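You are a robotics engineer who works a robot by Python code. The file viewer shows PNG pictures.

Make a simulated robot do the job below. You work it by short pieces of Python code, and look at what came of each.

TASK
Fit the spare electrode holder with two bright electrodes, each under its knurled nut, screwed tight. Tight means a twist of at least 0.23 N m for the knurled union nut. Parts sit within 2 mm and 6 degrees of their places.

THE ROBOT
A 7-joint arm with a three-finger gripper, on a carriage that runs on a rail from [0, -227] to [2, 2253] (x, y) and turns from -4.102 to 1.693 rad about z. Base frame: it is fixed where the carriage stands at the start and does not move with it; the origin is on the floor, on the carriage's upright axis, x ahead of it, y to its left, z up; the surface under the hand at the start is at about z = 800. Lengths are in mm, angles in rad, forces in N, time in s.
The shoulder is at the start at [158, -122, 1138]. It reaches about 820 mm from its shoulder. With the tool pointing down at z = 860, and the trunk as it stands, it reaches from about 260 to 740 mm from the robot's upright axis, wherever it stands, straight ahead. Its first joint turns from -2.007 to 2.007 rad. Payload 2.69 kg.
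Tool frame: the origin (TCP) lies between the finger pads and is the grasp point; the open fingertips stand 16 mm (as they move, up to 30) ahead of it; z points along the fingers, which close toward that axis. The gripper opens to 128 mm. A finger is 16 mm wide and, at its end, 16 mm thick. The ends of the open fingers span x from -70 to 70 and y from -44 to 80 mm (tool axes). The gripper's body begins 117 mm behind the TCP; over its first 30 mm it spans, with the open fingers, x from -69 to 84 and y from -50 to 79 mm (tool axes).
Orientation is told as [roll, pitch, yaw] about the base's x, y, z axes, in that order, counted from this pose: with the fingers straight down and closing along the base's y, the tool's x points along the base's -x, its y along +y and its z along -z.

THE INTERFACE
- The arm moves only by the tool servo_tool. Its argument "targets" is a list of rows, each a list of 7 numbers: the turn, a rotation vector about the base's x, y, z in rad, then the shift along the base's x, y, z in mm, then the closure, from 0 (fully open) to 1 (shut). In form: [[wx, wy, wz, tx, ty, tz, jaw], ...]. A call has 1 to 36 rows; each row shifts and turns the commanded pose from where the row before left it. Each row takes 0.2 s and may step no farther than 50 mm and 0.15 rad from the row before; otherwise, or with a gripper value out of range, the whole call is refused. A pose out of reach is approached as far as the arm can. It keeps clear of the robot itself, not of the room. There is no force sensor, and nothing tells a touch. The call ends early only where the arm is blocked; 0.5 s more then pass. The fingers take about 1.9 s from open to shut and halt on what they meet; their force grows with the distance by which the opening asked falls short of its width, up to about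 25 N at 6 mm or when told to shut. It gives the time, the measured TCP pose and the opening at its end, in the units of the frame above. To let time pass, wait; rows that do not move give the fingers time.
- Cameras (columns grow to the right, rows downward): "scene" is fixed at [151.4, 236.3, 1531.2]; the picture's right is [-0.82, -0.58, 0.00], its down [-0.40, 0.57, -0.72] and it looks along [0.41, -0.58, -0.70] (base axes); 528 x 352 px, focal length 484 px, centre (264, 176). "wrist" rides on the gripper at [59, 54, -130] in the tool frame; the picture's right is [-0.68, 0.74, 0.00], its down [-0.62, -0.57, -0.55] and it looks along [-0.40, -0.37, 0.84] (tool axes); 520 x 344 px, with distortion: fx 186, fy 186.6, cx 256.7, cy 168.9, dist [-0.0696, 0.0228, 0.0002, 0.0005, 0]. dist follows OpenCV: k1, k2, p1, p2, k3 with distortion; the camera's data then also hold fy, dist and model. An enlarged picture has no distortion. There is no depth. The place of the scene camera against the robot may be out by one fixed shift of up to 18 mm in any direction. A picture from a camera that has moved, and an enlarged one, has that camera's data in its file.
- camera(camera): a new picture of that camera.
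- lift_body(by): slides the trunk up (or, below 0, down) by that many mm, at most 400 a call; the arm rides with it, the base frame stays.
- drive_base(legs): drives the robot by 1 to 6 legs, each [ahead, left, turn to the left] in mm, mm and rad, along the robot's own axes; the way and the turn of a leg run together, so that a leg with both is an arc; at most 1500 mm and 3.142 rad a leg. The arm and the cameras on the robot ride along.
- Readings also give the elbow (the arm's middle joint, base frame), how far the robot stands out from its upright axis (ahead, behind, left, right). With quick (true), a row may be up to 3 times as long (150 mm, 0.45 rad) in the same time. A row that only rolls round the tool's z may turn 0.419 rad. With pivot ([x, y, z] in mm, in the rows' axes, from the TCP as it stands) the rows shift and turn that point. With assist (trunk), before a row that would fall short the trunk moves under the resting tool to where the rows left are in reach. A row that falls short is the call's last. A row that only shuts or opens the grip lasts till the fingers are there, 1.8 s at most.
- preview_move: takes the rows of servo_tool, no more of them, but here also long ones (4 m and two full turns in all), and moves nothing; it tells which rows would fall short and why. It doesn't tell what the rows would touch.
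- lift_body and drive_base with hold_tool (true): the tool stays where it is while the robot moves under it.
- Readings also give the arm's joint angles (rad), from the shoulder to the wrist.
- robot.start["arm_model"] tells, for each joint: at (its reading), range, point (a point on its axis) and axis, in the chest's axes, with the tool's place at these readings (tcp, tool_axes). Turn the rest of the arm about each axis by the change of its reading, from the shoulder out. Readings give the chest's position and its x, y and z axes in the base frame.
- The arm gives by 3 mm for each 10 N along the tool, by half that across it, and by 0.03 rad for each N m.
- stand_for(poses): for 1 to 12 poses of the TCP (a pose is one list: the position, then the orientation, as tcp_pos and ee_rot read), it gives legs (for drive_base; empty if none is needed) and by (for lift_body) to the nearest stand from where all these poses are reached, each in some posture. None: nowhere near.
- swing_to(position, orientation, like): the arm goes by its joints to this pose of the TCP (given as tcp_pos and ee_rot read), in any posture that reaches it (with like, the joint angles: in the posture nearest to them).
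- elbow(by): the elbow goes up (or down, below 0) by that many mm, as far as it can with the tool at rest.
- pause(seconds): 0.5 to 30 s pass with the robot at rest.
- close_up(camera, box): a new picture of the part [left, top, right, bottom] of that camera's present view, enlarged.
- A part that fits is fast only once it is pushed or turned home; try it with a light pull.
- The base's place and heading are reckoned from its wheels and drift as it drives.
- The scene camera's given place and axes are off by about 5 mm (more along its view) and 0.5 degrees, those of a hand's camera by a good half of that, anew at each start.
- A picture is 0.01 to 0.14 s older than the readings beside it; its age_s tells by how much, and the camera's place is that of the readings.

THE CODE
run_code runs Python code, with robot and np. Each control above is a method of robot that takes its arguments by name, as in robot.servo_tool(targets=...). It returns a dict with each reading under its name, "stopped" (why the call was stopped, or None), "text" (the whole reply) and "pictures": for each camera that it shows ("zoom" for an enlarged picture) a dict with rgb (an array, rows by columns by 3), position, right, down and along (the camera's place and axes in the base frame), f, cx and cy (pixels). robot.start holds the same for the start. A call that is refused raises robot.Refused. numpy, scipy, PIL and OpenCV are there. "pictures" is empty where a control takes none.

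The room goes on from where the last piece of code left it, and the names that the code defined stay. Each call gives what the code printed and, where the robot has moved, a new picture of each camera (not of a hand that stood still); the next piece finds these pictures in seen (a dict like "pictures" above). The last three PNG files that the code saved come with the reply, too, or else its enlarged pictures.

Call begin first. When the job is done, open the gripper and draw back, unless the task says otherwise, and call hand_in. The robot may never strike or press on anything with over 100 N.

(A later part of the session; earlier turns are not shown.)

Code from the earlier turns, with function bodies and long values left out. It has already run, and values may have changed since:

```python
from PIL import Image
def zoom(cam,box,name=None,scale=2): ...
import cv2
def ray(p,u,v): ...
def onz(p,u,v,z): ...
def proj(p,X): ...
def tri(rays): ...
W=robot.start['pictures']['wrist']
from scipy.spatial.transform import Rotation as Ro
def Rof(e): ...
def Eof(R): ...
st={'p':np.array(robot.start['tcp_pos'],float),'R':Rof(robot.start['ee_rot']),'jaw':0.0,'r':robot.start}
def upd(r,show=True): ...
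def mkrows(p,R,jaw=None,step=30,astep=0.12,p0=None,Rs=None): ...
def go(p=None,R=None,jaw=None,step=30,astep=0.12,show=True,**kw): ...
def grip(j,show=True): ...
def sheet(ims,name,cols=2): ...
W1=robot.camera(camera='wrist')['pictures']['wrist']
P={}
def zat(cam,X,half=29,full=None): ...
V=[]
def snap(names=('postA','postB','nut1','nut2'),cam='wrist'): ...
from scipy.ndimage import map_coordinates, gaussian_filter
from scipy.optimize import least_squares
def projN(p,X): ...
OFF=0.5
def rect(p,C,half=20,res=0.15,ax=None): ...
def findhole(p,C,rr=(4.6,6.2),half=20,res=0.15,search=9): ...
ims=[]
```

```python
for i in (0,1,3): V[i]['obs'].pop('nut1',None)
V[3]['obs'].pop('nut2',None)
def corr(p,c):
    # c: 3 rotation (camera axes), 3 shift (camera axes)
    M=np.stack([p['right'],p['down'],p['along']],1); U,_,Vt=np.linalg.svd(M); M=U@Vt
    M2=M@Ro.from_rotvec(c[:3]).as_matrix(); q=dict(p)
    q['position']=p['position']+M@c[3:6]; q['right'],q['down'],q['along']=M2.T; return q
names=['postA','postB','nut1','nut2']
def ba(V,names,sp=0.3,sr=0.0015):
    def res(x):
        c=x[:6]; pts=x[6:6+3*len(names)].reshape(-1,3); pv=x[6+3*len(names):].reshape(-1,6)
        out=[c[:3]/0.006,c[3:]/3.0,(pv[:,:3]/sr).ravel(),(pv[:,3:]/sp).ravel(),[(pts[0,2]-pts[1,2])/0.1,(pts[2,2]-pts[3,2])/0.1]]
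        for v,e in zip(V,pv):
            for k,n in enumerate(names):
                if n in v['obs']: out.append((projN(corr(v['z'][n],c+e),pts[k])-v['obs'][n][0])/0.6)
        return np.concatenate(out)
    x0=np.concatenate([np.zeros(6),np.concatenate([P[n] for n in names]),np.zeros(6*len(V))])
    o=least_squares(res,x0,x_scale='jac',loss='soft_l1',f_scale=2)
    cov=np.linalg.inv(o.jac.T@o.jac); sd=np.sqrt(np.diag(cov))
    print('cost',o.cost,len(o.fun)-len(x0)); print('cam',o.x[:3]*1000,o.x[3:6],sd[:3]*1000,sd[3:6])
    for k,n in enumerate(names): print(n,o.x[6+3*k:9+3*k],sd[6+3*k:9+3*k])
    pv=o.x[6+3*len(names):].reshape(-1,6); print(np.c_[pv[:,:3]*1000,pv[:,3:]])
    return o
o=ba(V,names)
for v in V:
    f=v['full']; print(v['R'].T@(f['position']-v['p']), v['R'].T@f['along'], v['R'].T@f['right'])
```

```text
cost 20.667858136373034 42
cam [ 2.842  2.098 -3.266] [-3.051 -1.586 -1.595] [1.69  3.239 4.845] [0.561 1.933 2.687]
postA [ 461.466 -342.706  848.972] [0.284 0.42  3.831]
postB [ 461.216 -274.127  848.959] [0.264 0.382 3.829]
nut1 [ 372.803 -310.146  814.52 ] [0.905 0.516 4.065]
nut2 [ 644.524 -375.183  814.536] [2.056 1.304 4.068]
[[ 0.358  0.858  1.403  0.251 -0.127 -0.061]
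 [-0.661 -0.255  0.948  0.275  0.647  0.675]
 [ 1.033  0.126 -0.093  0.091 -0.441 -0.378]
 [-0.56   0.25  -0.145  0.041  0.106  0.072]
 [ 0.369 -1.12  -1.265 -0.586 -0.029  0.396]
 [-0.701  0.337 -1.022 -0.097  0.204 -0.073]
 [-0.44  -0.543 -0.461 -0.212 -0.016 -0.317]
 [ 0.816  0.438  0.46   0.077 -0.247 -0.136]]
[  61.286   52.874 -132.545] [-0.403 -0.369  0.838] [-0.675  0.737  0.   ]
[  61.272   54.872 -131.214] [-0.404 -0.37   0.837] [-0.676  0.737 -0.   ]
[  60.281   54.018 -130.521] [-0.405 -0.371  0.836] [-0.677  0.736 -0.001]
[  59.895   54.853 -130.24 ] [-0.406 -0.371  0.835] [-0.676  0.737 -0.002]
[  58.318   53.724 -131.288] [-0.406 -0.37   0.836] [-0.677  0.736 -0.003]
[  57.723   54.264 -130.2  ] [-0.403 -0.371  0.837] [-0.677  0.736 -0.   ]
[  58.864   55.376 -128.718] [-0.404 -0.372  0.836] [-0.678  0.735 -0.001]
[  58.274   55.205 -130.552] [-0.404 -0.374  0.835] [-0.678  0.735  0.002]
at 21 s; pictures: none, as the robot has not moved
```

```python
CT=np.array([59,54,-130.])
MT=np.mean([v['R'].T@np.stack([v['full']['right'],v['full']['down'],v['full']['along']],1) for v in V],0); U,_,Vt=np.linalg.svd(MT); MT=U@Vt; print(MT)
def tool_from_cam(f):
    M=np.stack([f['right'],f['down'],f['along']],1); U,_,Vt=np.linalg.svd(M); R=U@Vt@MT.T
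    return f['position']-R@CT,R
for v in V:
    p,R=tool_from_cam(v['full']); print(v['p'],p,p-v['p'],Ro.from_matrix(R@v['R'].T).as_rotvec()*1000)
import copy
V2=copy.deepcopy(V)
for v in V2:
    for z in v['z'].values():
        z['position']=v['p']+v['R']@CT; z['right'],z['down'],z['along']=(v['R']@MT).T
print('from TCP'); o2=ba(V2,names,sp=1.0,sr=0.002)
print('from cam'); o1=ba(V,names,sp=1.0,sr=0.002)
```

```text
[[-0.677 -0.615 -0.404]
 [ 0.736 -0.566 -0.371]
 [-0.001 -0.549  0.836]]
[ 420.6 -299.5  959. ] [ 418.077 -300.309  961.313] [-2.523 -0.809  2.313] [1.499 2.647 1.954]
[ 459.7 -305.4  919.1] [ 457.353 -304.363  920.218] [-2.347  1.037  1.118] [0.725 1.1   1.193]
[ 460.8 -304.6  921. ] [ 459.97  -305.528  921.562] [-0.83  -0.928  0.562] [ 0.157 -0.535 -0.456]
[ 459.6 -306.5  920.5] [ 458.761 -307.107  920.882] [-0.839 -0.607  0.382] [ 2.219 -0.115  0.499]
[ 459.5 -305.2  920.2] [ 460.015 -305.997  921.551] [ 0.515 -0.797  1.351] [-0.824 -2.239 -0.8  ]
[ 459.8 -304.9  920.3] [ 460.083 -306.06   920.425] [ 0.283 -1.16   0.125] [ 0.889 -0.486 -0.141]
[ 458.6 -306.4  922. ] [ 459.395 -307.427  920.738] [ 0.795 -1.027 -1.262] [-0.081  0.244 -1.144]
[ 461.4 -305.4  918.4] [ 460.821 -306.157  919.096] [-0.579 -0.757  0.696] [ 3.162 -0.297 -1.108]
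from TCP
cost 4.255926668702689 42
cam [ 1.858 -0.173  0.768] [-2.373 -0.205 -0.158] [1.993 3.41  4.977] [0.669 2.147 2.67 ]
postA [ 461.753 -340.811  854.792] [0.474 0.788 4.841]
postB [ 461.806 -274.471  854.8  ] [0.46  0.708 4.839]
nut1 [ 376.11  -308.97   821.584] [1.582 0.633 5.381]
nut2 [ 638.649 -373.121  821.591] [3.539 1.744 5.383]
[[ 0.8   -0.374 -0.269 -0.045 -0.099  0.079]
 [ 0.789 -0.544  0.188  0.199 -0.418 -0.362]
 [ 0.263 -0.552  0.053 -0.253 -0.354 -0.462]
 [-0.424  0.276 -0.317  0.197  0.593  0.388]
 [-0.632  1.04   0.482 -0.288  0.795  0.216]
 [-0.228  0.728 -0.662  0.394  0.381  0.3  ]
 [ 0.385  0.126  0.02  -0.403 -1.248 -0.03 ]
 [-0.739 -0.694  0.591 -0.05   0.212 -0.152]]
from cam
cost 5.260366738293656 42
cam [ 1.79   0.325 -0.087] [-2.737 -1.52  -1.08 ] [1.983 3.41  4.969] [0.686 2.231 2.737]
postA [ 461.276 -342.523  849.946] [0.479 0.804 5.015]
postB [ 461.269 -274.351  849.944] [0.465 0.72  5.012]
nut1 [ 373.31  -309.826  815.9  ] [1.62  0.645 5.565]
nut2 [ 643.053 -375.459  815.908] [3.626 1.776 5.567]
[[ 0.059 -0.173  1.315  0.722 -0.357  0.103]
 [ 0.005 -0.883  0.917  0.365  0.758  0.974]
 [ 0.295  0.052 -0.022  0.033 -0.693 -0.536]
 [-0.049  0.169 -0.337  0.039  0.139  0.112]
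 [ 0.513  0.102 -1.068 -1.018 -0.054  0.599]
 [-0.157  0.493 -0.899 -0.21   0.389 -0.173]
 [-0.34   0.223 -0.371 -0.455  0.109 -0.861]
 [-0.125  0.037  0.488  0.174 -0.453 -0.306]]
at 21 s; pictures: none, as the robot has not moved
```

```python
AM=robot.start['arm_model']
def fk(q,chest=None,axes=None,allpts=False):
    T=np.eye(4); pts=[]
    for i in range(7):
        a=np.array(AM['axis'][i]); a=a/np.linalg.norm(a); pt=np.array(AM['point'][i]); Rm=Ro.from_rotvec(a*(q[i]-AM['at'][i])).as_matrix()
        pts.append((T@np.r_[pt,1])[:3])
        Ti=np.eye(4); Ti[:3,:3]=Rm; Ti[:3,3]=pt-Rm@pt; T=T@Ti
    ch=np.array(st['r']['chest position'] if chest is None else chest); A=np.array(st['r']['chest axes'] if axes is None else axes).T
    p=ch+A@(T@np.r_[AM['tcp'],1])[:3]; R=A@T[:3,:3]@np.array(AM['tool_axes']).T
    if allpts: return p,R,np.array([ch+A@x for x in pts])
    return p,R
print(fk(st['r']['joint angles'])[0],st['p'])
r=go([400,-170,925],Rof([0,0,-2.06]),astep=0.14)
print(fk(r['joint angles'])[0]); print(r['text'])
P['e1']=np.array([381,-146,806.]);P['e2']=np.array([607,-170,806.])
v=snap(('postA','postB','nut1','e1','e2')); V.append(v)
v['z']['e1']=zat('wrist',P['e1'],half=42)
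Image.fromarray(v['z']['e1']['rgb']).resize((1040,688),Image.LANCZOS).save('a.png')
```

```text
[ 460.431 -304.794  918.507] [ 461.4 -305.4  918.4]
t 22.8 p [398.9, -168.9, 926.3] e [0.006, -0.003, -2.051] gap 127.6 q [0.096, 0.604, 0.351, 2.473, -0.091, 0.363, 1.26] 
[ 398.731 -168.228  925.47 ]
clock: 22.8
tcp_pos: [398.9, -168.9, 926.3]
ee_rot: [0.006, -0.003, -2.051]
finger_gap: 127.6
joint angles: [0.096, 0.604, 0.351, 2.473, -0.091, 0.363, 1.26]
elbow: [318.8, -100.5, 1415.8]
joints allow a turn about the tool's z of: [1.92, -4.712]
trunk travel left (down, up): [-775.0, 215.0]
robot x, y, heading: [-4.2, -0.2, 0.002]
stands out: [499.0, 219.0, 2463.0, 438.0]
chest position: [-0.2, 0.7, 1158.3]
chest axes: [[1.0, 0.0, 0.0], [0.0, 1.0, 0.0], [0.0, 0.0, 1.0]]
at 23 s; pictures: scene, wrist, a.png
```

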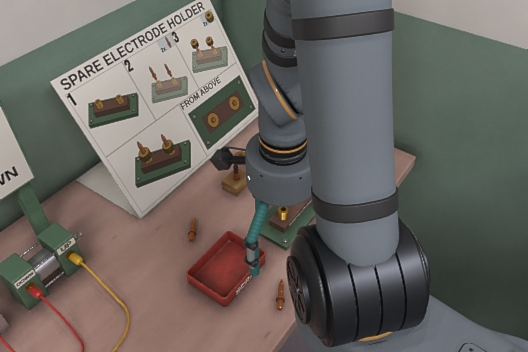

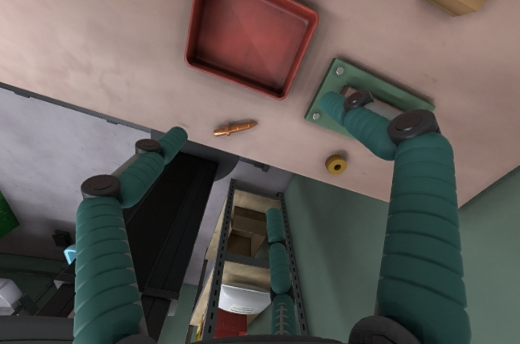

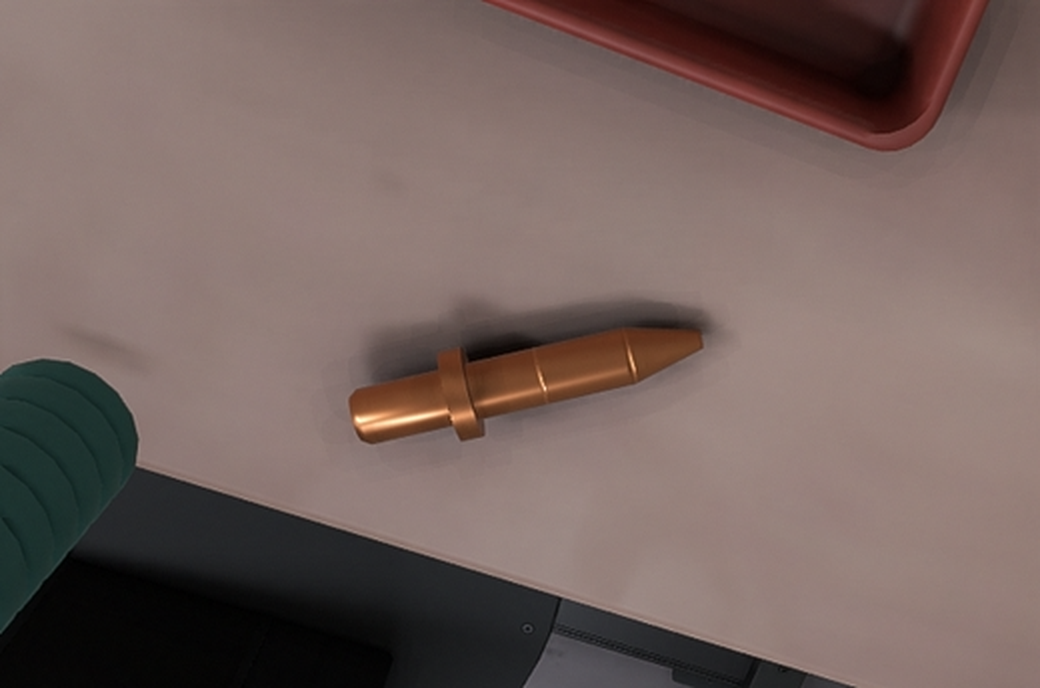

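```python
def snap2(names,halves={'e1':42,'e2':42}):
    full=robot.camera(camera='wrist')['pictures']['wrist']
    v={'p':st['p'].copy(),'R':st['R'].copy(),'full':full,'z':{},'q':st['r']['joint angles'],'obs':{}}
    for n in names:
        z=zat('wrist',P[n],half=halves.get(n,29),full=full)
        if z is not None: v['z'][n]=z
    return v
V[-1]['obs']={}
NM=('postA','postB','nut1','nut2','e1','e2')
for p,e in [([410,-190,935],[0,0,-0.8]),([400,-170,925],[0,0,0.3]),([460,-290,945],[0.6,0,0]),([460,-300,945],[0,-0.5,0]),([460,-320,945],[-0.6,0,0]),([470,-300,945],[0,0.45,0])]:
    pv=robot.preview_move(targets=mkrows(p,Rof(e),astep=0.14))['text']
    if 'every row' not in pv: print(p,e,pv); continue
    r=go(p,Rof(e),astep=0.14)
    if r['stopped']: break
    V.append(snap2(NM))
sheet([v['full']['rgb'] for v in V[9:]],'a.png',3)
```

```text
t 24.9 p [411.3, -190.5, 935.1] e [-0.007, -0.003, -0.801] gap 127.6 q [0.368, 0.201, 0.328, 2.436, -0.133, 0.435, 0.143] 
t 26.9 p [397.6, -170.2, 923.4] e [0.002, 0.008, 0.302] gap 127.6 q [0.51, -0.082, 0.332, 2.532, -0.094, 0.328, -0.803] 
t 28.3 p [461.8, -288.6, 945.3] e [0.602, 0.005, -0.007] gap 127.6 q [0.878, -0.049, 0.911, 1.395, -0.061, 1.581, -1.487] 
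t 29.9 p [459.4, -299.5, 946.3] e [-0.009, -0.503, 0.01] gap 127.6 q [0.717, 0.215, 0.419, 2.452, 1.574, 0.461, -2.693] 
t 31.7 p [460.1, -321.4, 943.8] e [-0.597, -0.005, 0.0] gap 127.6 q [-0.328, 1.035, 0.62, 2.065, 1.782, -0.511, -2.33] 
[470, -300, 945] [0, 0.45, 0] would fall short: row 4, 5, 6 (row 4: joint 5, 7 at its end (1 is at the shoulder); short by 3.0 mm and 0.105 rad; another posture of the arm reaches the last pose; with assist the robot looks for a place from which the rows are in reach)
at 32 s; pictures: scene, wrist, a.png
```

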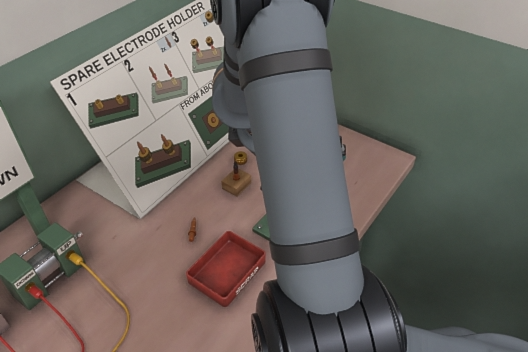

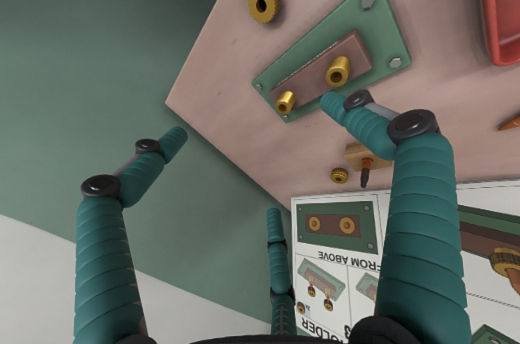

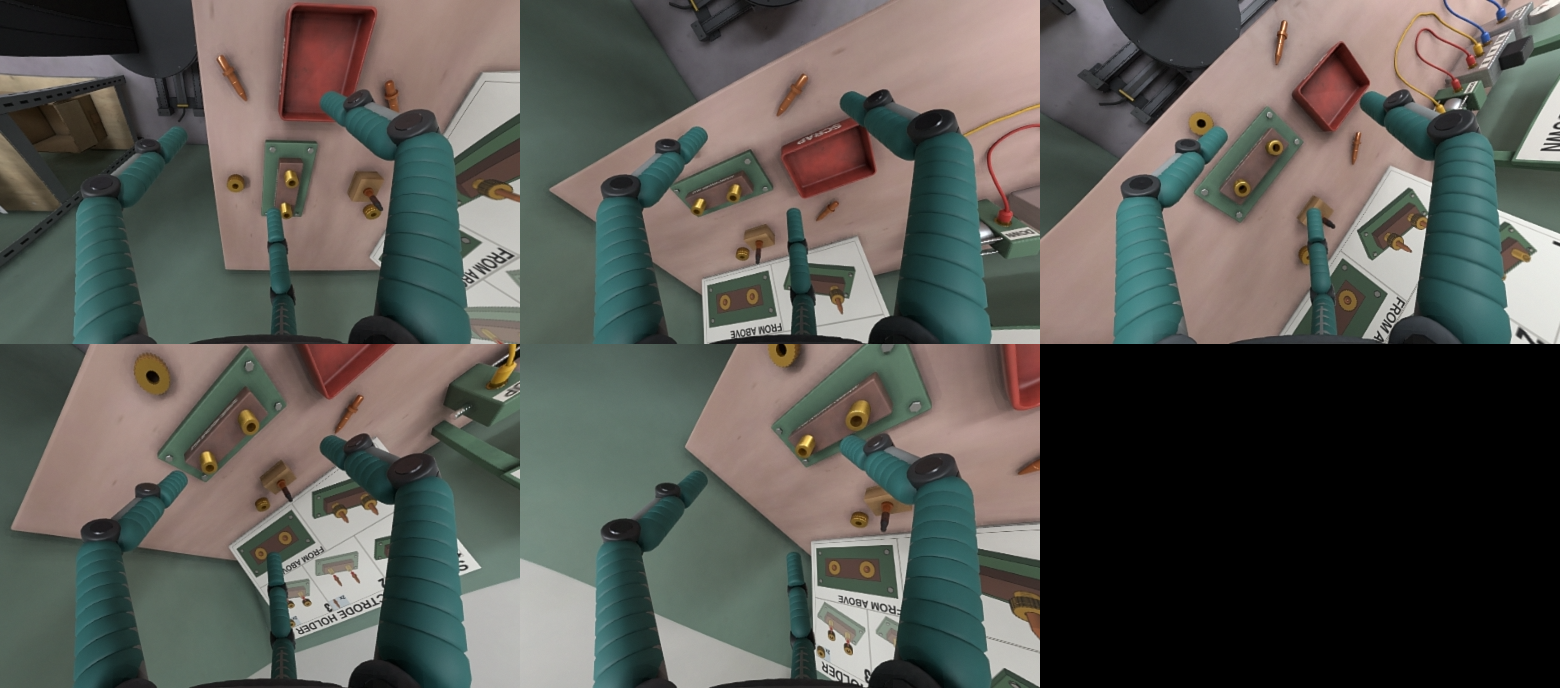

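```python
P['postA']=np.array([461.4,-342,851.]);P['postB']=np.array([461.4,-274.3,851.]);P['nut1']=np.array([374,-309.5,817.]);P['nut2']=np.array([642,-375,817.])
ims=[]
for n in names:
    for i,v in enumerate(V):
        if i<8: continue
        if n in v['z']:
            X,r,sc,im=findhole(v['z'][n],P[n],search=9,half=22,res=0.2); ims.append(im); print(n,i,X,round(r,2),round(sc,2))
            if sc>0.2 and r>5.1: v['obs'][n]=(projN(v['z'][n],X),r,sc)
        else: ims.append(np.zeros((220,220,3),np.uint8))
sheet(ims,'a.png',len(V)-8)
V2=copy.deepcopy(V)
for v in V2:
    for z in v['z'].values():
        z['position']=v['p']+v['R']@CT; z['right'],z['down'],z['along']=(v['R']@MT).T
print('from TCP'); o2=ba(V2,names,sp=0.7,sr=0.0015)
print('from cam'); o1=ba(V,names,sp=0.7,sr=0.0015)
```

```text
postA 8 [ 462.376 -344.58   851.   ] 4.7 0.1
postA 9 [ 464.331 -343.762  851.   ] 5.18 0.29
postA 10 [ 464.846 -340.603  851.   ] 5.23 0.29
postA 11 [ 465.462 -339.26   851.   ] 5.21 0.3
postA 12 [ 465.494 -342.689  851.   ] 5.28 0.28
postA 13 [ 466.012 -341.499  851.   ] 5.25 0.28
postB 8 [ 465.174 -268.014  851.   ] 4.2 0.09
postB 9 [ 464.219 -275.871  851.   ] 5.2 0.3
postB 10 [ 464.685 -272.27   851.   ] 5.22 0.3
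postB 11 [ 465.475 -271.35   851.   ] 5.19 0.3
postB 12 [ 465.369 -274.037  851.   ] 5.28 0.3
postB 13 [ 465.902 -273.451  851.   ] 5.25 0.3
nut1 8 [ 374.501 -312.25   817.   ] 5.46 0.3
nut1 9 [ 376.711 -311.545  817.   ] 5.47 0.3
nut1 10 [ 377.759 -318.466  817.   ] 4.76 0.11
nut1 11 [ 378.236 -306.745  817.   ] 5.26 0.3
nut1 12 [ 376.58  -308.896  817.   ] 4.93 0.3
nut1 13 [ 378.252 -308.702  817.   ] 5.58 0.2
nut2 9 [ 645.13  -376.395  817.   ] 5.48 0.3
nut2 10 [ 646.94  -373.957  817.   ] 5.49 0.3
nut2 11 [ 647.097 -372.665  817.   ] 5.46 0.15
nut2 12 [ 648.519 -376.235  817.   ] 5.52 0.3
nut2 13 [ 648.109 -374.833  817.   ] 5.53 0.3
from TCP
cost 16.686893018775933 78
cam [ 2.33   0.382 -1.17 ] [-2.727 -0.982 -1.795] [1.202 1.526 1.906] [0.371 0.578 0.839]
postA [ 461.756 -341.313  851.423] [0.294 0.344 0.966]
postB [ 461.654 -273.531  851.436] [0.266 0.249 0.963]
nut1 [ 374.189 -308.967  817.429] [0.409 0.333 1.067]
nut2 [ 642.474 -373.896  817.422] [0.883 0.632 1.072]
[[ 0.507 -0.056 -0.306 -0.214 -0.594 -0.74 ]
 [ 0.891 -0.007  0.17   0.45  -0.738 -0.452]
 [ 0.45   0.012  0.095  0.167 -0.489 -0.479]
 [-0.519  0.65  -0.147  0.625  0.595  0.332]
 [-0.592  1.112  0.414 -0.137  0.496  0.103]
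 [-0.228  0.742 -0.769  0.381  0.184  0.303]
 [ 0.631  0.052 -0.139 -0.359 -1.163 -0.037]
 [-0.683 -0.382  0.388  0.007  0.315 -0.035]
 [ 0.931 -0.037 -0.395 -0.027 -0.777  0.004]
 [-0.018 -0.879  0.877 -0.31   0.02   0.439]
 [-0.967  0.847 -0.456  0.504  0.792  0.152]
 [-0.173 -1.     0.197 -0.269  0.466 -0.854]
 [ 0.369 -0.063 -0.565 -0.938  0.3    0.883]
 [-0.438 -0.965  0.571 -0.081  0.235  0.205]]
from cam
cost 19.24979034380116 78
cam [ 2.131 -0.604  1.842] [-2.779 -0.598 -1.766] [1.199 1.543 1.93 ] [0.378 0.609 0.875]
postA [ 461.393 -342.129  851.757] [0.291 0.346 1.023]
postB [ 461.515 -274.211  851.741] [0.261 0.251 1.019]
nut1 [ 373.861 -309.36   817.76 ] [0.397 0.334 1.119]
nut2 [ 642.546 -375.352  817.78 ] [0.876 0.638 1.124]
[[ 0.194  0.336  1.152  1.182 -0.337  0.061]
 [-0.157 -0.354  0.885  0.731  0.69   0.825]
 [-0.15   0.147  0.001  0.423 -0.616 -0.419]
 [-0.283  0.303 -0.265  0.203  0.348  0.225]
 [ 0.581  0.282 -0.994 -0.681 -0.283  0.426]
 [ 0.157  0.625 -1.007 -0.1    0.152 -0.347]
 [-0.075 -0.08  -0.363 -0.474 -0.042 -0.812]
 [ 0.133 -0.172  0.257  0.068 -0.408 -0.224]
 [-0.896 -0.319  0.377 -0.204  0.741  0.094]
 [-0.182  0.511  1.1    0.106 -0.074 -0.283]
 [ 0.386  0.269  0.01  -0.181  0.07   0.28 ]
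 [-0.575 -1.593  0.302 -0.801  0.892 -1.159]
 [ 0.361  0.27   0.349  0.422 -0.095  0.379]
 [ 0.616 -0.429 -1.907 -0.709 -1.063  0.669]]
at 32 s; pictures: a.png
```

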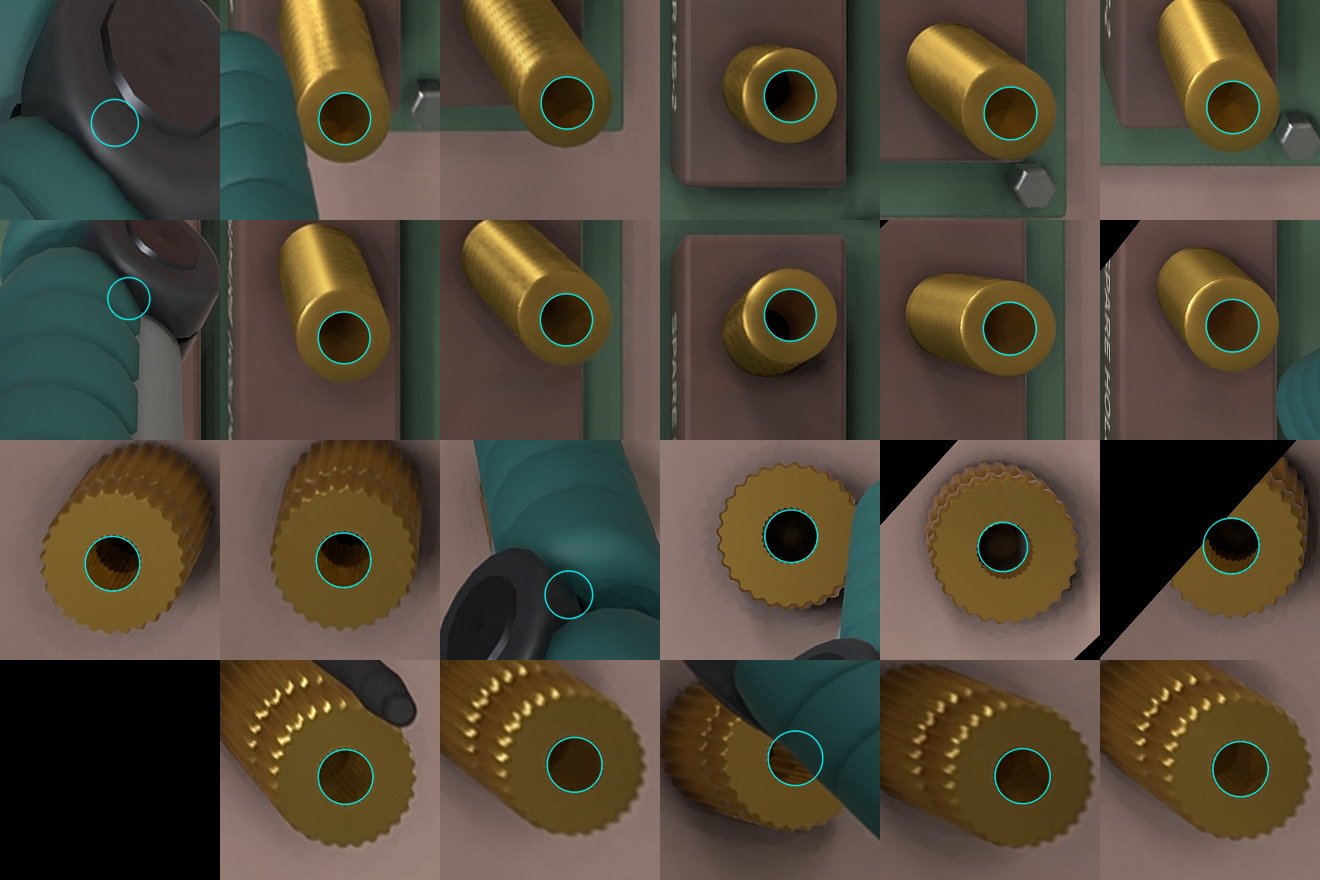

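```python
def avgpose(v):
    p,R=tool_from_cam(v['full']); w=Ro.from_matrix(R@v['R'].T).as_rotvec()
    return (p+v['p'])/2, Ro.from_rotvec(w/2).as_matrix()@v['R']
V3=copy.deepcopy(V)
for v in V3:
    p,R=avgpose(v)
    for z in v['z'].values():
        z['position']=p+R@CT; z['right'],z['down'],z['along']=(R@MT).T
o3=ba(V3,names,sp=0.6,sr=0.0012)
cc=o3.x[:6]; CT2=CT+MT@cc[3:]; MT2=MT@Ro.from_rotvec(cc[:3]).as_matrix(); print(CT2,MT2)
for k,n in enumerate(names): P[n]=o3.x[6+3*k:9+3*k].copy()
pvs=o3.x[6+12:].reshape(-1,6)
for v,e in zip(V3,pvs):
    v['c']={n:corr(z,cc+e) for n,z in v['z'].items()}
def setcam(z,p,R):
    q=dict(z); q['position']=p+R@CT2; q['right'],q['down'],q['along']=(R@MT2).T; return q
def cumask(rgb):
    f=gaussian_filter(rgb.astype(float),(0.7,0.7,0)); R,G,B=f[...,0],f[...,1],f[...,2]
    return (R-B)/(R+G+B+30), G/(R+1)
ims=[]
for n in ('e1','e2'):
  for i,v in enumerate(V3):
    if n in v['c']:
        z=v['c'][n]; a,h=cumask(z['rgb']); m=((a>0.17)&(h>0.45)&(h<0.72)).astype(np.uint8)
        im=z['rgb'].copy(); cs,_=cv2.findContours(m,cv2.RETR_EXTERNAL,cv2.CHAIN_APPROX_NONE); cv2.drawContours(im,cs,-1,(0,255,255),1); cv2.putText(im,f'{n} {i}',(5,20),0,0.7,(255,255,0),2); ims.append(im)
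sheet(ims,'a.png',4)
```

```text
cost 13.765829922762544 78
cam [2.222 0.05  0.088] [-2.783 -0.768 -1.839] [1.112 1.364 1.66 ] [0.333 0.52  0.738]
postA [ 461.586 -341.721  851.651] [0.248 0.293 0.85 ]
postB [ 461.578 -273.868  851.646] [0.221 0.213 0.847]
nut1 [ 374.026 -309.183  817.655] [0.344 0.286 0.935]
nut2 [ 642.54  -374.577  817.663] [0.751 0.545 0.941]
[[ 0.313  0.218  0.356  0.458 -0.458 -0.297]
 [ 0.302 -0.124  0.458  0.583 -0.026  0.176]
 [ 0.169  0.086  0.075  0.298 -0.535 -0.441]
 [-0.372  0.411 -0.127  0.427  0.492  0.26 ]
 [-0.044  0.526 -0.269 -0.359  0.112  0.239]
 [-0.043  0.615 -0.804  0.159  0.173 -0.036]
 [ 0.325 -0.074 -0.187 -0.399 -0.586 -0.392]
 [-0.203 -0.218  0.276  0.029 -0.02  -0.117]
 [-0.016 -0.167  0.005 -0.123  0.013  0.054]
 [-0.109 -0.193  0.882 -0.133 -0.006  0.076]
 [-0.28   0.46  -0.215  0.177  0.408  0.17 ]
 [-0.335 -1.083  0.16  -0.571  0.648 -1.004]
 [ 0.31   0.055 -0.119 -0.203  0.118  0.604]
 [ 0.07  -0.578 -0.474 -0.441 -0.377  0.457]]
[  62.1     53.068 -131.114] [[-0.677 -0.616 -0.403]
 [ 0.736 -0.567 -0.37 ]
 [-0.001 -0.547  0.837]]
at 32 s; pictures: none, as the robot has not moved
```

View /workdir/runs/start0/a.png

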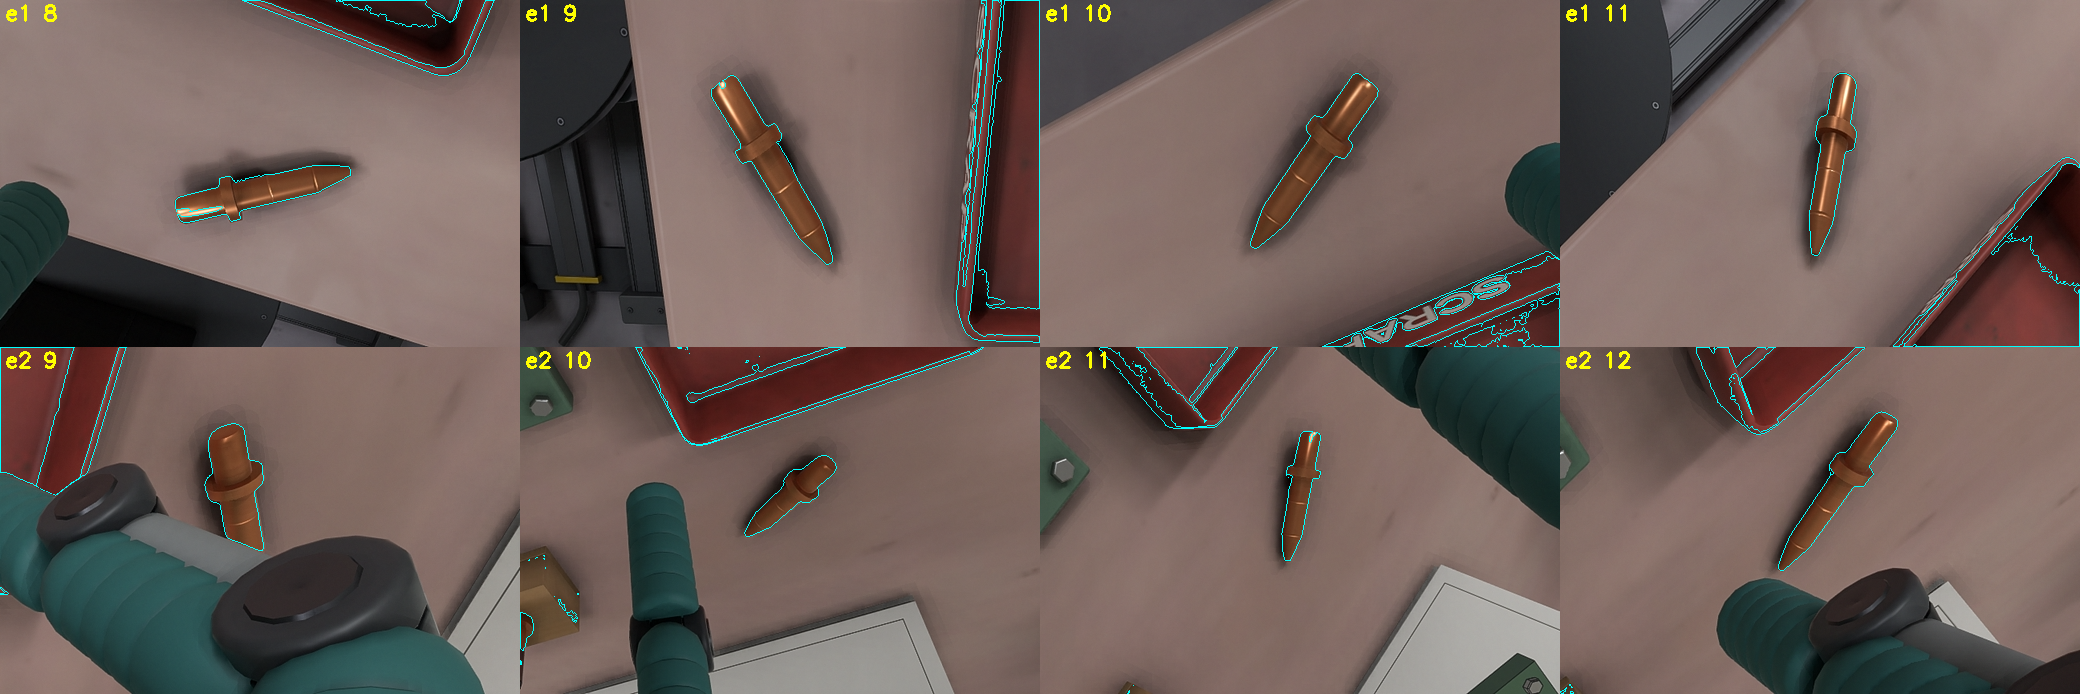

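```python
def basis(d):
    d=d/np.linalg.norm(d); a=np.cross(d,[0.3,0.5,0.81]); a/=np.linalg.norm(a); return d,a,np.cross(d,a)
TH=np.linspace(0,2*np.pi,48,endpoint=False)
def hulls(z,B,d,pieces):
    d,a,b=basis(np.array(d,float)); circ=np.cos(TH)[:,None]*a+np.sin(TH)[:,None]*b; out=[]
    for pc in pieces:
        X=np.concatenate([B+s*d+r*circ for s,r in pc]); uv=projN(z,X)
        idx=cv2.convexHull(uv.astype(np.float32),returnPoints=False)[:,0]; out.append(uv[idx])
    return out
def hp(h):
    e=np.roll(h,-1,0)-h; L=np.linalg.norm(e,axis=1)+1e-9; n=np.stack([e[:,1],-e[:,0]],1)/L[:,None]
    if ((h-h.mean(0))*n).sum()<0: n=-n
    return e,L,n
def sdist(hs,pts):
    ds=[]
    for h in hs:
        e,L,n=hp(h); k=L>1e-3; ds.append((pts@n[k].T-(h[k]*n[k]).sum(1)).max(1))
    return np.min(ds,0)
def silpts(hs,sp=2.5):
    Ps=[];Ns=[]
    for i,h in enumerate(hs):
        e,L,n=hp(h); c=np.r_[0,np.cumsum(L)]; t=np.arange(0,c[-1],sp); k=np.searchsorted(c,t,side='right')-1
        pts=h[k]+e[k]*((t-c[k])/L[k])[:,None]; oth=[x for j,x in enumerate(hs) if j!=i]
        ok=sdist(oth,pts)>1.5 if oth else np.ones(len(pts),bool); Ps.append(pts[ok]);Ns.append(n[k][ok])
    return np.concatenate(Ps),np.concatenate(Ns)
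def edges(z,hs,w=6,kind='cu'):
    pts,n=silpts(hs); f=gaussian_filter(z['rgb'].astype(float),(0.7,0.7,0)); H,Wd=f.shape[:2]
    t=np.arange(-w-2,w+2.01,0.25); Q=pts[:,None,:]+t[None,:,None]*n[:,None,:]-OFF
    c=np.stack([map_coordinates(f[...,k],[Q[...,1],Q[...,0]],order=1,mode='nearest') for k in range(3)],-1)
    s=c[...,0]-c[...,2]-0.22*c[...,1]   # warm-metal signal
    g=s[:,:-8]-s[:,8:]; tt=t[4:-4]; k=g.argmax(1); ar=np.arange(len(k))
    ins=c[ar,np.maximum(k-4,0)]; outs=c[ar,np.minimum(k+12,len(t)-1)]
    teal=(outs[:,1]>outs[:,0]*1.25)&(outs[:,2]>outs[:,0]*1.25)
    hue=ins[:,1]/(ins[:,0]+1)
    ok=(g[ar,k]>9)&(k>0)&(k<len(tt)-1)&((ins[:,0]-ins[:,2])/(ins.sum(1)+30)>0.13)&(pts[:,0]>3)&(pts[:,1]>3)&(pts[:,0]<Wd-3)&(pts[:,1]<H-3)
    ok&=((hue<0.70)&(hue>0.42)) if kind=='cu' else (hue>0.6)
    return (pts+tt[k][:,None]*n)[ok],teal[ok]
def epieces(D):
    r,rc,s1,s2,s3,L,rt,rs=D
    return [[(0,rs-1.2),(0.5,rs-0.4),(1.5,rs),(s1,rs)],[(s1,rc),(s2,rc)],[(s2,r),(s3,r),(L,rt)]]
def draw(z,hs,pts=None,sc=1,col=(0,255,255)):
    im=cv2.resize(z['rgb'],None,fx=sc,fy=sc,interpolation=cv2.INTER_CUBIC)
    p,_=silpts(hs,2.0/sc)
    for x in p: cv2.circle(im,tuple(int(round(k)) for k in x*sc-0.5),0,col,-1)
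    if pts is not None:
        for x in pts: cv2.circle(im,tuple(int(round(k)) for k in x*sc-0.5),0,(255,0,255),-1)
    return im
def dirv(az,el): return np.array([np.cos(az)*np.cos(el),np.sin(az)*np.cos(el),np.sin(el)])
ZS={'e1':[V3[i]['c']['e1'] for i in (8,9,10,11)],'e2':[V3[i]['c']['e2'] for i in (10,11,12)]}
print(tri([ray(ZS['e1'][0],351,172),ray(ZS['e1'][1],310,263),ray(ZS['e1'][2],213,247),ray(ZS['e1'][3],255,254)]))
print(tri([ray(ZS['e1'][0],178,209),ray(ZS['e1'][1],203,84),ray(ZS['e1'][2],327,83),ray(ZS['e1'][3],285,77)]))
print(tri([ray(ZS['e2'][0],226,188),ray(ZS['e2'][1],247,213),ray(ZS['e2'][2],221,222)]))
print(tri([ray(ZS['e2'][0],307,117),ray(ZS['e2'][1],270,87),ray(ZS['e2'][2],327,72)]))
```

```text
(array([ 392.903, -170.311,  805.527]), [0.07, 0.05, 0.03, 0.04])
(array([ 361.336, -117.768,  811.875]), [0.82, 0.47, 0.43, 0.94])
(array([ 611.997, -187.988,  805.724]), [0.04, 0.14, 0.15])
(array([ 576.493, -139.323,  811.551]), [0.19, 0.25, 0.32])
at 32 s; pictures: none, as the robot has not moved
```

```python
x=np.array([361.3,-117.8,811.9,np.arctan2(-52.5,31.5),-0.1, 576.5,-139.3,811.9,np.arctan2(-48.7,35.5),-0.1, 5,8,16,20,49,62,1.5,5])
for w in (7,4,2.5,2.5):
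    E={n:[edges(z,hulls(z,x[5*k:5*k+3],dirv(*x[5*k+3:5*k+5]),epieces(x[10:])),w)[0] for z in ZS[n]] for k,n in enumerate(('e1','e2'))}
    def res(x): return np.concatenate([sdist(hulls(z,x[5*k:5*k+3],dirv(*x[5*k+3:5*k+5]),epieces(x[10:])),e) for k,n in enumerate(('e1','e2')) for z,e in zip(ZS[n],E[n])])
    o=least_squares(res,x,loss='soft_l1',f_scale=0.4,x_scale='jac'); x=o.x; print(x,np.std(o.fun))
ED=x[10:].copy(); EL={'e1':(x[:3].copy(),dirv(*x[3:5])),'e2':(x[5:8].copy(),dirv(*x[8:10]))}
sheet([draw(z,hulls(z,*EL[n],epieces(ED))) for n in EL for z in ZS[n]][:6],'a.png',3)
for n,(B,d) in EL.items(): print(n,'table z from collar',(B+d*ED[3])[2]-ED[1]*np.sqrt(1-d[2]**2),'from shoulder',(B+d*ED[4])[2]-ED[0]*np.sqrt(1-d[2]**2))
```

```text
[ 361.102 -117.652  811.648   -1.026   -0.105  576.682 -138.155  811.253
   -0.938   -0.103    4.775    7.767   16.833   20.935   48.79    61.76
    1.483    4.803] 0.5015039693621867
[ 361.089 -117.637  811.664   -1.026   -0.105  576.63  -138.191  811.32
   -0.935   -0.107    4.779    7.8     16.904   20.906   48.766   61.7
    1.529    4.806] 0.40584394247574845
[ 361.093 -117.635  811.669   -1.026   -0.106  576.563 -138.216  811.385
   -0.934   -0.107    4.781    7.799   16.885   20.917   48.709   61.752
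    1.507    4.804] 0.3373411273954079
[ 361.098 -117.655  811.669   -1.026   -0.105  576.598 -138.205  811.352
   -0.935   -0.107    4.781    7.795   16.879   20.901   48.78    61.744
    1.493    4.803] 0.3345859086532471
e1 table z from collar 801.7186760317297 from shoulder 801.7845001930845
e2 table z from collar 801.3664002456215 from shoulder 801.3824404491332
at 32 s; pictures: a.png
```

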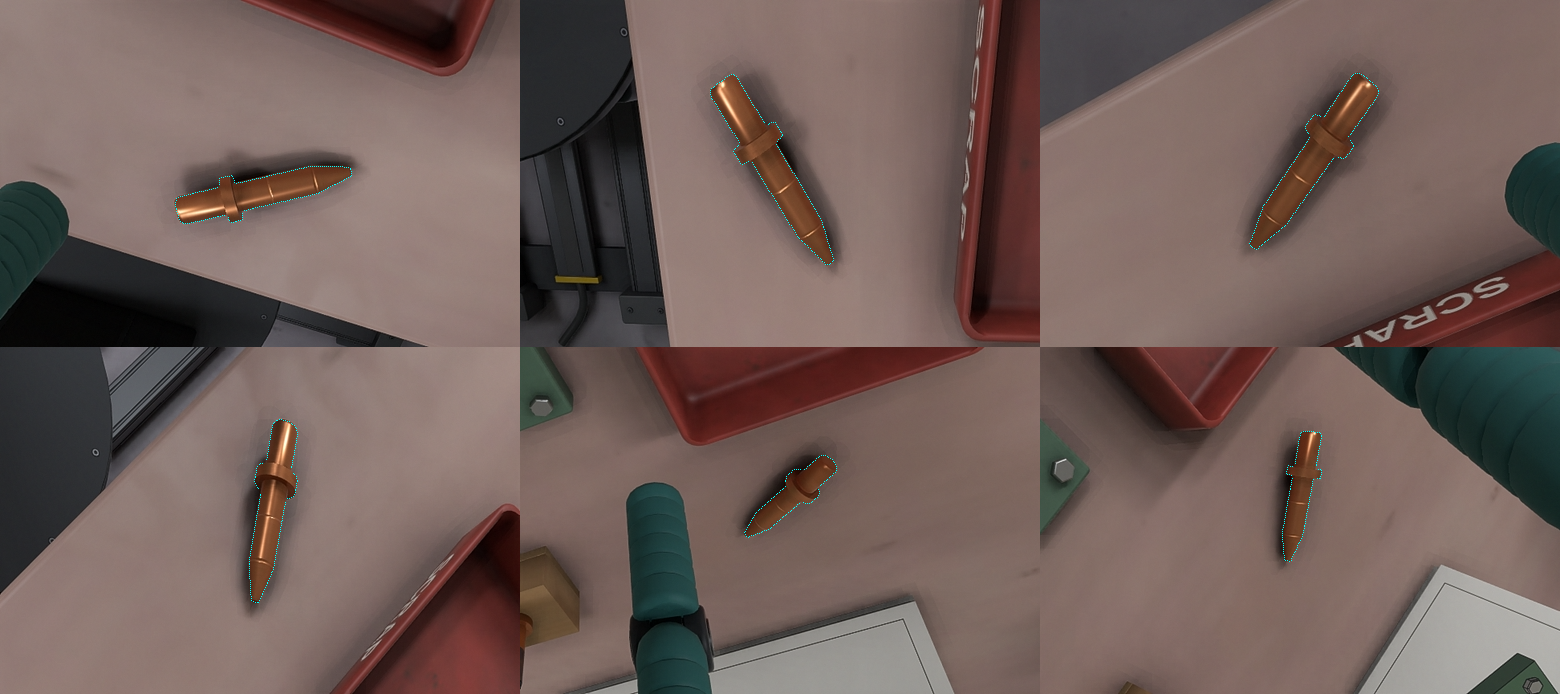

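```python
r=go([430,-320,1070],st['R'])
r=upd(robot.swing_to(position=[430,-320,1060],orientation=[0,0,0],like=[0.894,-0.1,0.25,1.9,-0.3,1.1,-1.1])); print(r['text'])
z=zat('scene',np.array([430,-320,1180.]),half=75); Image.fromarray(z['rgb']).resize((1056,704),Image.LANCZOS).save('a.png')
```

```text
t 33.2 p [431.6, -321.2, 1069.7] e [-0.597, -0.007, 0.0] gap 127.6 q [-0.134, 0.845, 0.185, 2.131, 2.445, -0.679, -2.99] 
t 37.9 p [430.6, -319.6, 1061.2] e [-0.002, 0.0, -0.001] gap 127.6 q [0.784, -0.108, 0.276, 1.808, -0.347, 1.243, -1.019] 
clock: 37.9
tcp_pos: [430.6, -319.6, 1061.2]
ee_rot: [-0.002, 0.0, -0.001]
finger_gap: 127.6
joint angles: [0.784, -0.108, 0.276, 1.808, -0.347, 1.243, -1.019]
elbow: [259.6, -179.3, 1424.0]
trunk travel left (down, up): [-775.0, 215.0]
robot x, y, heading: [-4.2, -0.2, 0.002]
stands out: [511.0, 219.0, 2463.0, 438.0]
chest position: [0.4, 0.6, 1157.3]
chest axes: [[1.0, 0.0, -0.0003], [0.0, 1.0, -0.0003], [0.0003, 0.0003, 1.0]]
at 38 s; pictures: scene, wrist, a.png
```

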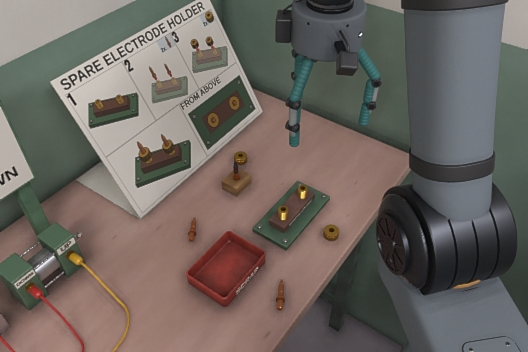

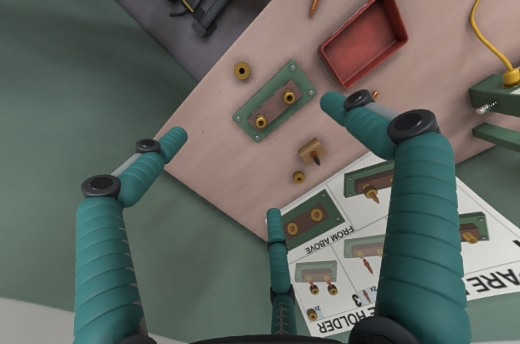

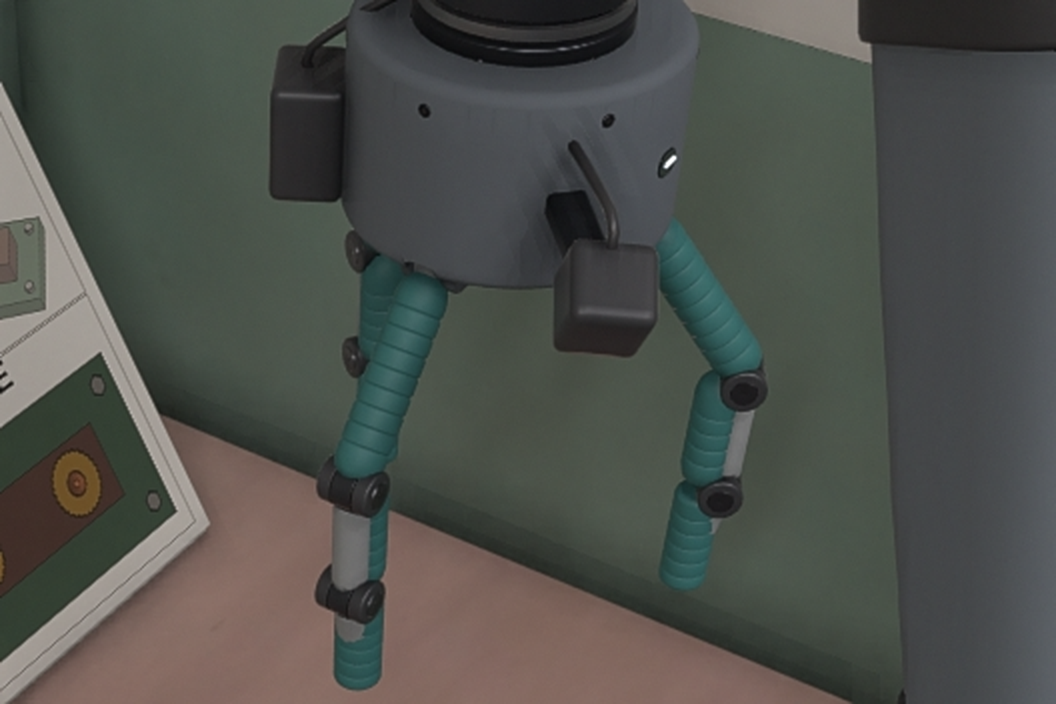

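```python
# table front edge from calibrated views
for i,uv in [(9,(194,5)),(9,(212,170)),(9,(225,268)),(9,(380,270)),(10,(30,188))]:
    v=V3[i]; f=setcam(v['full'],*avgpose(v)); print(onz(f,*uv,801.5))
def tdir(a): return np.array([np.cos(np.radians(a)),np.sin(np.radians(a)),0])
def Rins(dt,phi):
    # rotation that puts tool-frame direction dt up, with tool z heading phi
    dt=dt/np.linalg.norm(dt); f=np.array([0,0,1.])-dt*dt[2]; f/=np.linalg.norm(f)
    F=np.array([np.cos(phi),np.sin(phi),0]); Z=np.array([0,0,1.])
    return np.stack([F,np.cross(Z,F),Z],1)@np.stack([f,np.cross(dt,f),dt],1).T
LIM=np.array(AM['range']); rng=np.random.default_rng(0)
def ik(p,R,q0,chest=None,axes=None,wq=0.5):
    def res(q):
        pp,RR=fk(q,chest,axes); return np.r_[pp-p,300*Ro.from_matrix(RR@R.T).as_rotvec(),wq*(q-q0)]
    o=least_squares(res,np.clip(q0,LIM[:,0]+.06,LIM[:,1]-.06),bounds=(LIM[:,0]+.05,LIM[:,1]-.05)); return o.x,np.linalg.norm(o.fun[:6])
dt=tdir(300)*np.cos(0.105)+np.array([0,0,np.sin(0.105)])
Bt=tdir(300)*-34+tdir(210)*4.2+np.array([0,0,21.])
for n in ('postA','postB'):
  for phi in (0,):
    R=Rins(dt,phi); p=P[n]+[0,0,-12]-R@Bt
    print(n,phi,p,Eof(R),robot.stand_for(poses=[[*map(float,p),*map(float,Eof(R))]])['text'])
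    for k in range(14):
        q,e=ik(p,R,rng.uniform(LIM[:,0],LIM[:,1]))
        if e<1: print(q,fk(q,allpts=True)[2][[1,3,5]].round(0).tolist())
```

```text
[334.815 -67.743 801.5  ]
[ 333.455 -287.751  801.5  ]
[ 332.51  -607.614  801.5  ]
[ 767.069 -614.811  801.5  ]
[ 330.38  -607.923  801.5  ]
postA 0 [ 437.138 -345.921  871.263] [-1.692  0.52   1.51 ] legs: []
by: 0.0
[ 1.331 -0.065  1.768  1.83  -0.527 -2.259 -1.727] [[98.0, -152.0, 1137.0], [180.0, -414.0, 1067.0], [159.0, -346.0, 842.0]]
[ 0.989  0.525  1.756  1.793 -0.852 -2.085 -1.795] [[147.0, -131.0, 1137.0], [162.0, -406.0, 1070.0], [159.0, -346.0, 842.0]]
[ 0.683  0.982  1.735  1.68  -1.017 -2.021 -1.694] [[182.0, -98.0, 1137.0], [156.0, -375.0, 1076.0], [159.0, -346.0, 842.0]]
[ 1.87  -0.933  1.737  1.697 -0.116 -2.338 -1.471] [[14.0, -149.0, 1137.0], [179.0, -373.0, 1075.0], [159.0, -346.0, 842.0]]
[0.397 1.335 1.729 1.513 0.717 2.039 0.264] [[205.0, -60.0, 1137.0], [161.0, -335.0, 1077.0], [159.0, -346.0, 842.0]]
[0.456 1.267 1.728 1.553 0.727 2.031 0.231] [[201.0, -69.0, 1137.0], [159.0, -344.0, 1078.0], [159.0, -346.0, 842.0]]
postB 0 [ 437.131 -278.068  871.258] [-1.692  0.52   1.51 ] legs: []
by: 0.0
[ 1.905 -1.189  1.773  1.845  1.153  2.731 -0.47 ] [[9.0, -148.0, 1137.0], [216.0, -328.0, 1065.0], [159.0, -278.0, 842.0]]
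[ 1.44  -0.434  1.85   1.979  0.834  2.673 -0.71 ] [[81.0, -155.0, 1137.0], [223.0, -380.0, 1044.0], [159.0, -278.0, 842.0]]
[-0.67   2.306  1.823  0.995 -0.889 -2.088 -1.058] [[183.0, 98.0, 1137.0], [166.0, -171.0, 1052.0], [159.0, -278.0, 842.0]]
[ 1.09   0.298  1.857  1.987  0.86   2.21  -0.44 ] [[133.0, -139.0, 1137.0], [181.0, -400.0, 1042.0], [159.0, -278.0, 842.0]]
at 38 s; pictures: scene, wrist
```

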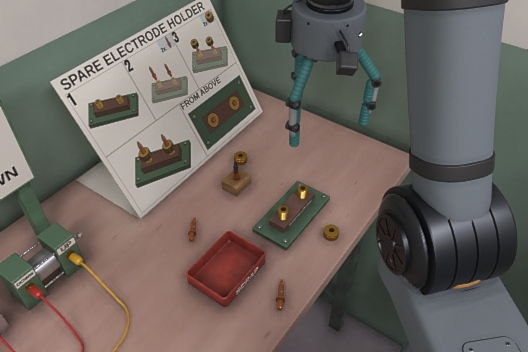

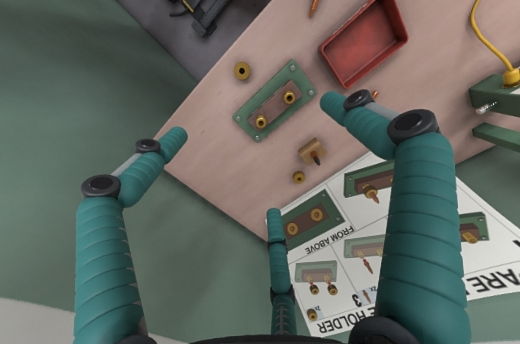

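```python
def longrows(way):
    rows=[];p0,Rs=st['p'],st['R']
    for p,R in way:
        rows.append([*map(float,Ro.from_matrix(R@Rs.T).as_rotvec()),*map(float,np.array(p)-p0),float(st['jaw'])]); p0,Rs=np.array(p,float),R
    return rows
def prev(way): return robot.preview_move(targets=longrows(way))['text']
RI=Rins(dt,0)
Rp=Rof([0,0,1.07])
print(prev([([379,-147,900],Rp),([379,-147,832],Rp)]))
print(prev([([379,-147,900],Rp),([420,-320,980],Rp),([437,-346,950],RI),([437,-346,871],RI)]))
print(prev([([379,-147,900],Rp),([420,-400,980],Rp),([437,-400,950],RI),([437,-346,950],RI),([437,-346,871],RI)]))
print(prev([([379,-147,900],Rp),([420,-320,980],Rof([0,0,0])),([437,-346,950],RI),([437,-346,871],RI)]))
print(prev([([379,-147,900],Rp),([420,-320,980],Rof([0,0,2.0])),([437,-346,950],RI),([437,-346,871],RI)]))
# my own tracking
from scipy.spatial.transform import Slerp
def track(way,q=None,n=8,p0=None,Rs=None):
    q=np.array(st['r']['joint angles']) if q is None else q; p0=st['p'] if p0 is None else p0; Rs=st['R'] if Rs is None else Rs
    for p,R in way:
        sl=Slerp([0,1],Ro.from_matrix([Rs,R])); em=0
        for t in np.linspace(0,1,n+1)[1:]:
            q,e=ik(p0+(np.array(p)-p0)*t,sl(t).as_matrix(),q); em=max(em,e)
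        print(np.round(p),q,round(em,1)); p0,Rs=np.array(p,float),R
    return q
q=track([([379,-147,900],Rp),([420,-320,980],Rp),([437,-346,950],RI),([437,-346,871],RI)])
```

```text
every row is in reach
would fall short: row 3, 4 (row 3: joint 1 at its end (1 is at the shoulder); short by 30.0 mm and 1.309 rad; another posture of the arm reaches the last pose; with assist the robot looks for a place from which the rows are in reach)
would fall short: row 3, 4, 5 (row 3: joint 1, 7 at its end (1 is at the shoulder); short by 24.0 mm and 1.274 rad; another posture of the arm reaches the last pose; with assist the robot looks for a place from which the rows are in reach)
every row is in reach
would fall short: row 3, 4 (row 3: joint 1, 7 at its end (1 is at the shoulder); short by 34.0 mm and 1.274 rad; another posture of the arm reaches the last pose; with assist the robot looks for a place from which the rows are in reach)
[ 379 -147  900] [ 0.979 -0.904  0.438  2.516 -0.052  0.217 -1.201] 0.0
[ 420 -320  980] [ 1.136 -0.591  0.443  1.921 -0.238  0.905 -1.855] 0.0
[ 437 -346  950] [ 1.905 -0.981  1.465  2.    -0.085 -2.376 -1.47 ] 0.5
[ 437 -346  871] [ 1.862 -0.923  1.738  1.699 -0.119 -2.34  -1.473] 0.0
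at 38 s; pictures: scene, wrist
```

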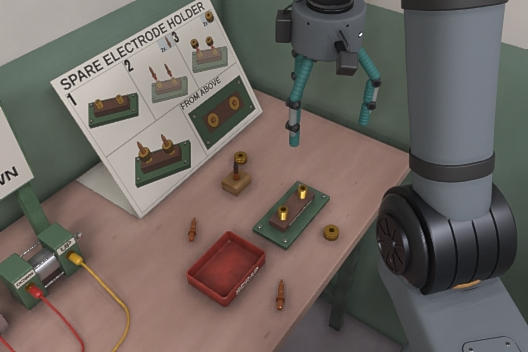

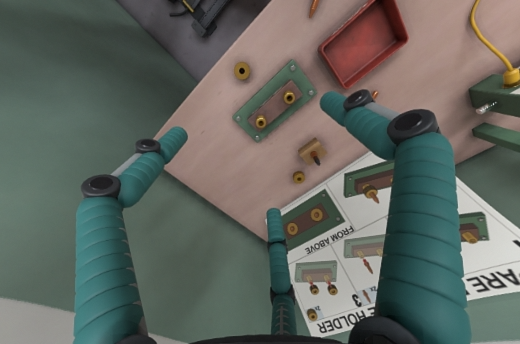

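```python
grip(0.855)
go([420,-320,990],Rof([0,0,0]))
print(prev([([437,-346,960],RI)]))
r=go([437,-346,960],RI,astep=0.1); print(r['text'])
z=zat('scene',st['p'],half=30); Image.fromarray(z['rgb']).resize((1056,704),Image.LANCZOS).save('a.png')
```

```text
t 39.6 p [430.1, -319.9, 1061.1] e [-0.002, 0.0, -0.001] gap 18.7 q [0.784, -0.106, 0.276, 1.808, -0.347, 1.241, -1.019] 
t 40.7 p [420.4, -320.9, 989.2] e [-0.001, 0.002, -0.001] gap 18.7 q [0.784, -0.087, 0.375, 1.998, -0.239, 0.894, -0.929] 
every row is in reach
t 46.4 p [436.9, -344.3, 959.5] e [-1.69, 0.525, 1.51] gap 18.7 q [-0.012, 1.749, 1.422, 1.599, -1.012, -2.091, -1.269] 
clock: 46.4
tcp_pos: [436.9, -344.3, 959.5]
ee_rot: [-1.69, 0.525, 1.51]
finger_gap: 18.7
joint angles: [-0.012, 1.749, 1.422, 1.599, -1.012, -2.091, -1.269]
elbow: [168.6, -282.1, 1155.6]
joints allow a turn about the tool's z of: [4.887, -2.269]
trunk travel left (down, up): [-775.0, 215.0]
robot x, y, heading: [-4.2, -0.2, 0.002]
stands out: [469.0, 219.0, 2463.0, 449.0]
chest position: [-0.3, -0.3, 1150.4]
chest axes: [[1.0, 0.0, 0.0001], [0.0, 1.0, -0.0002], [-0.0001, 0.0002, 1.0]]
at 46 s; pictures: scene, wrist, a.png
```

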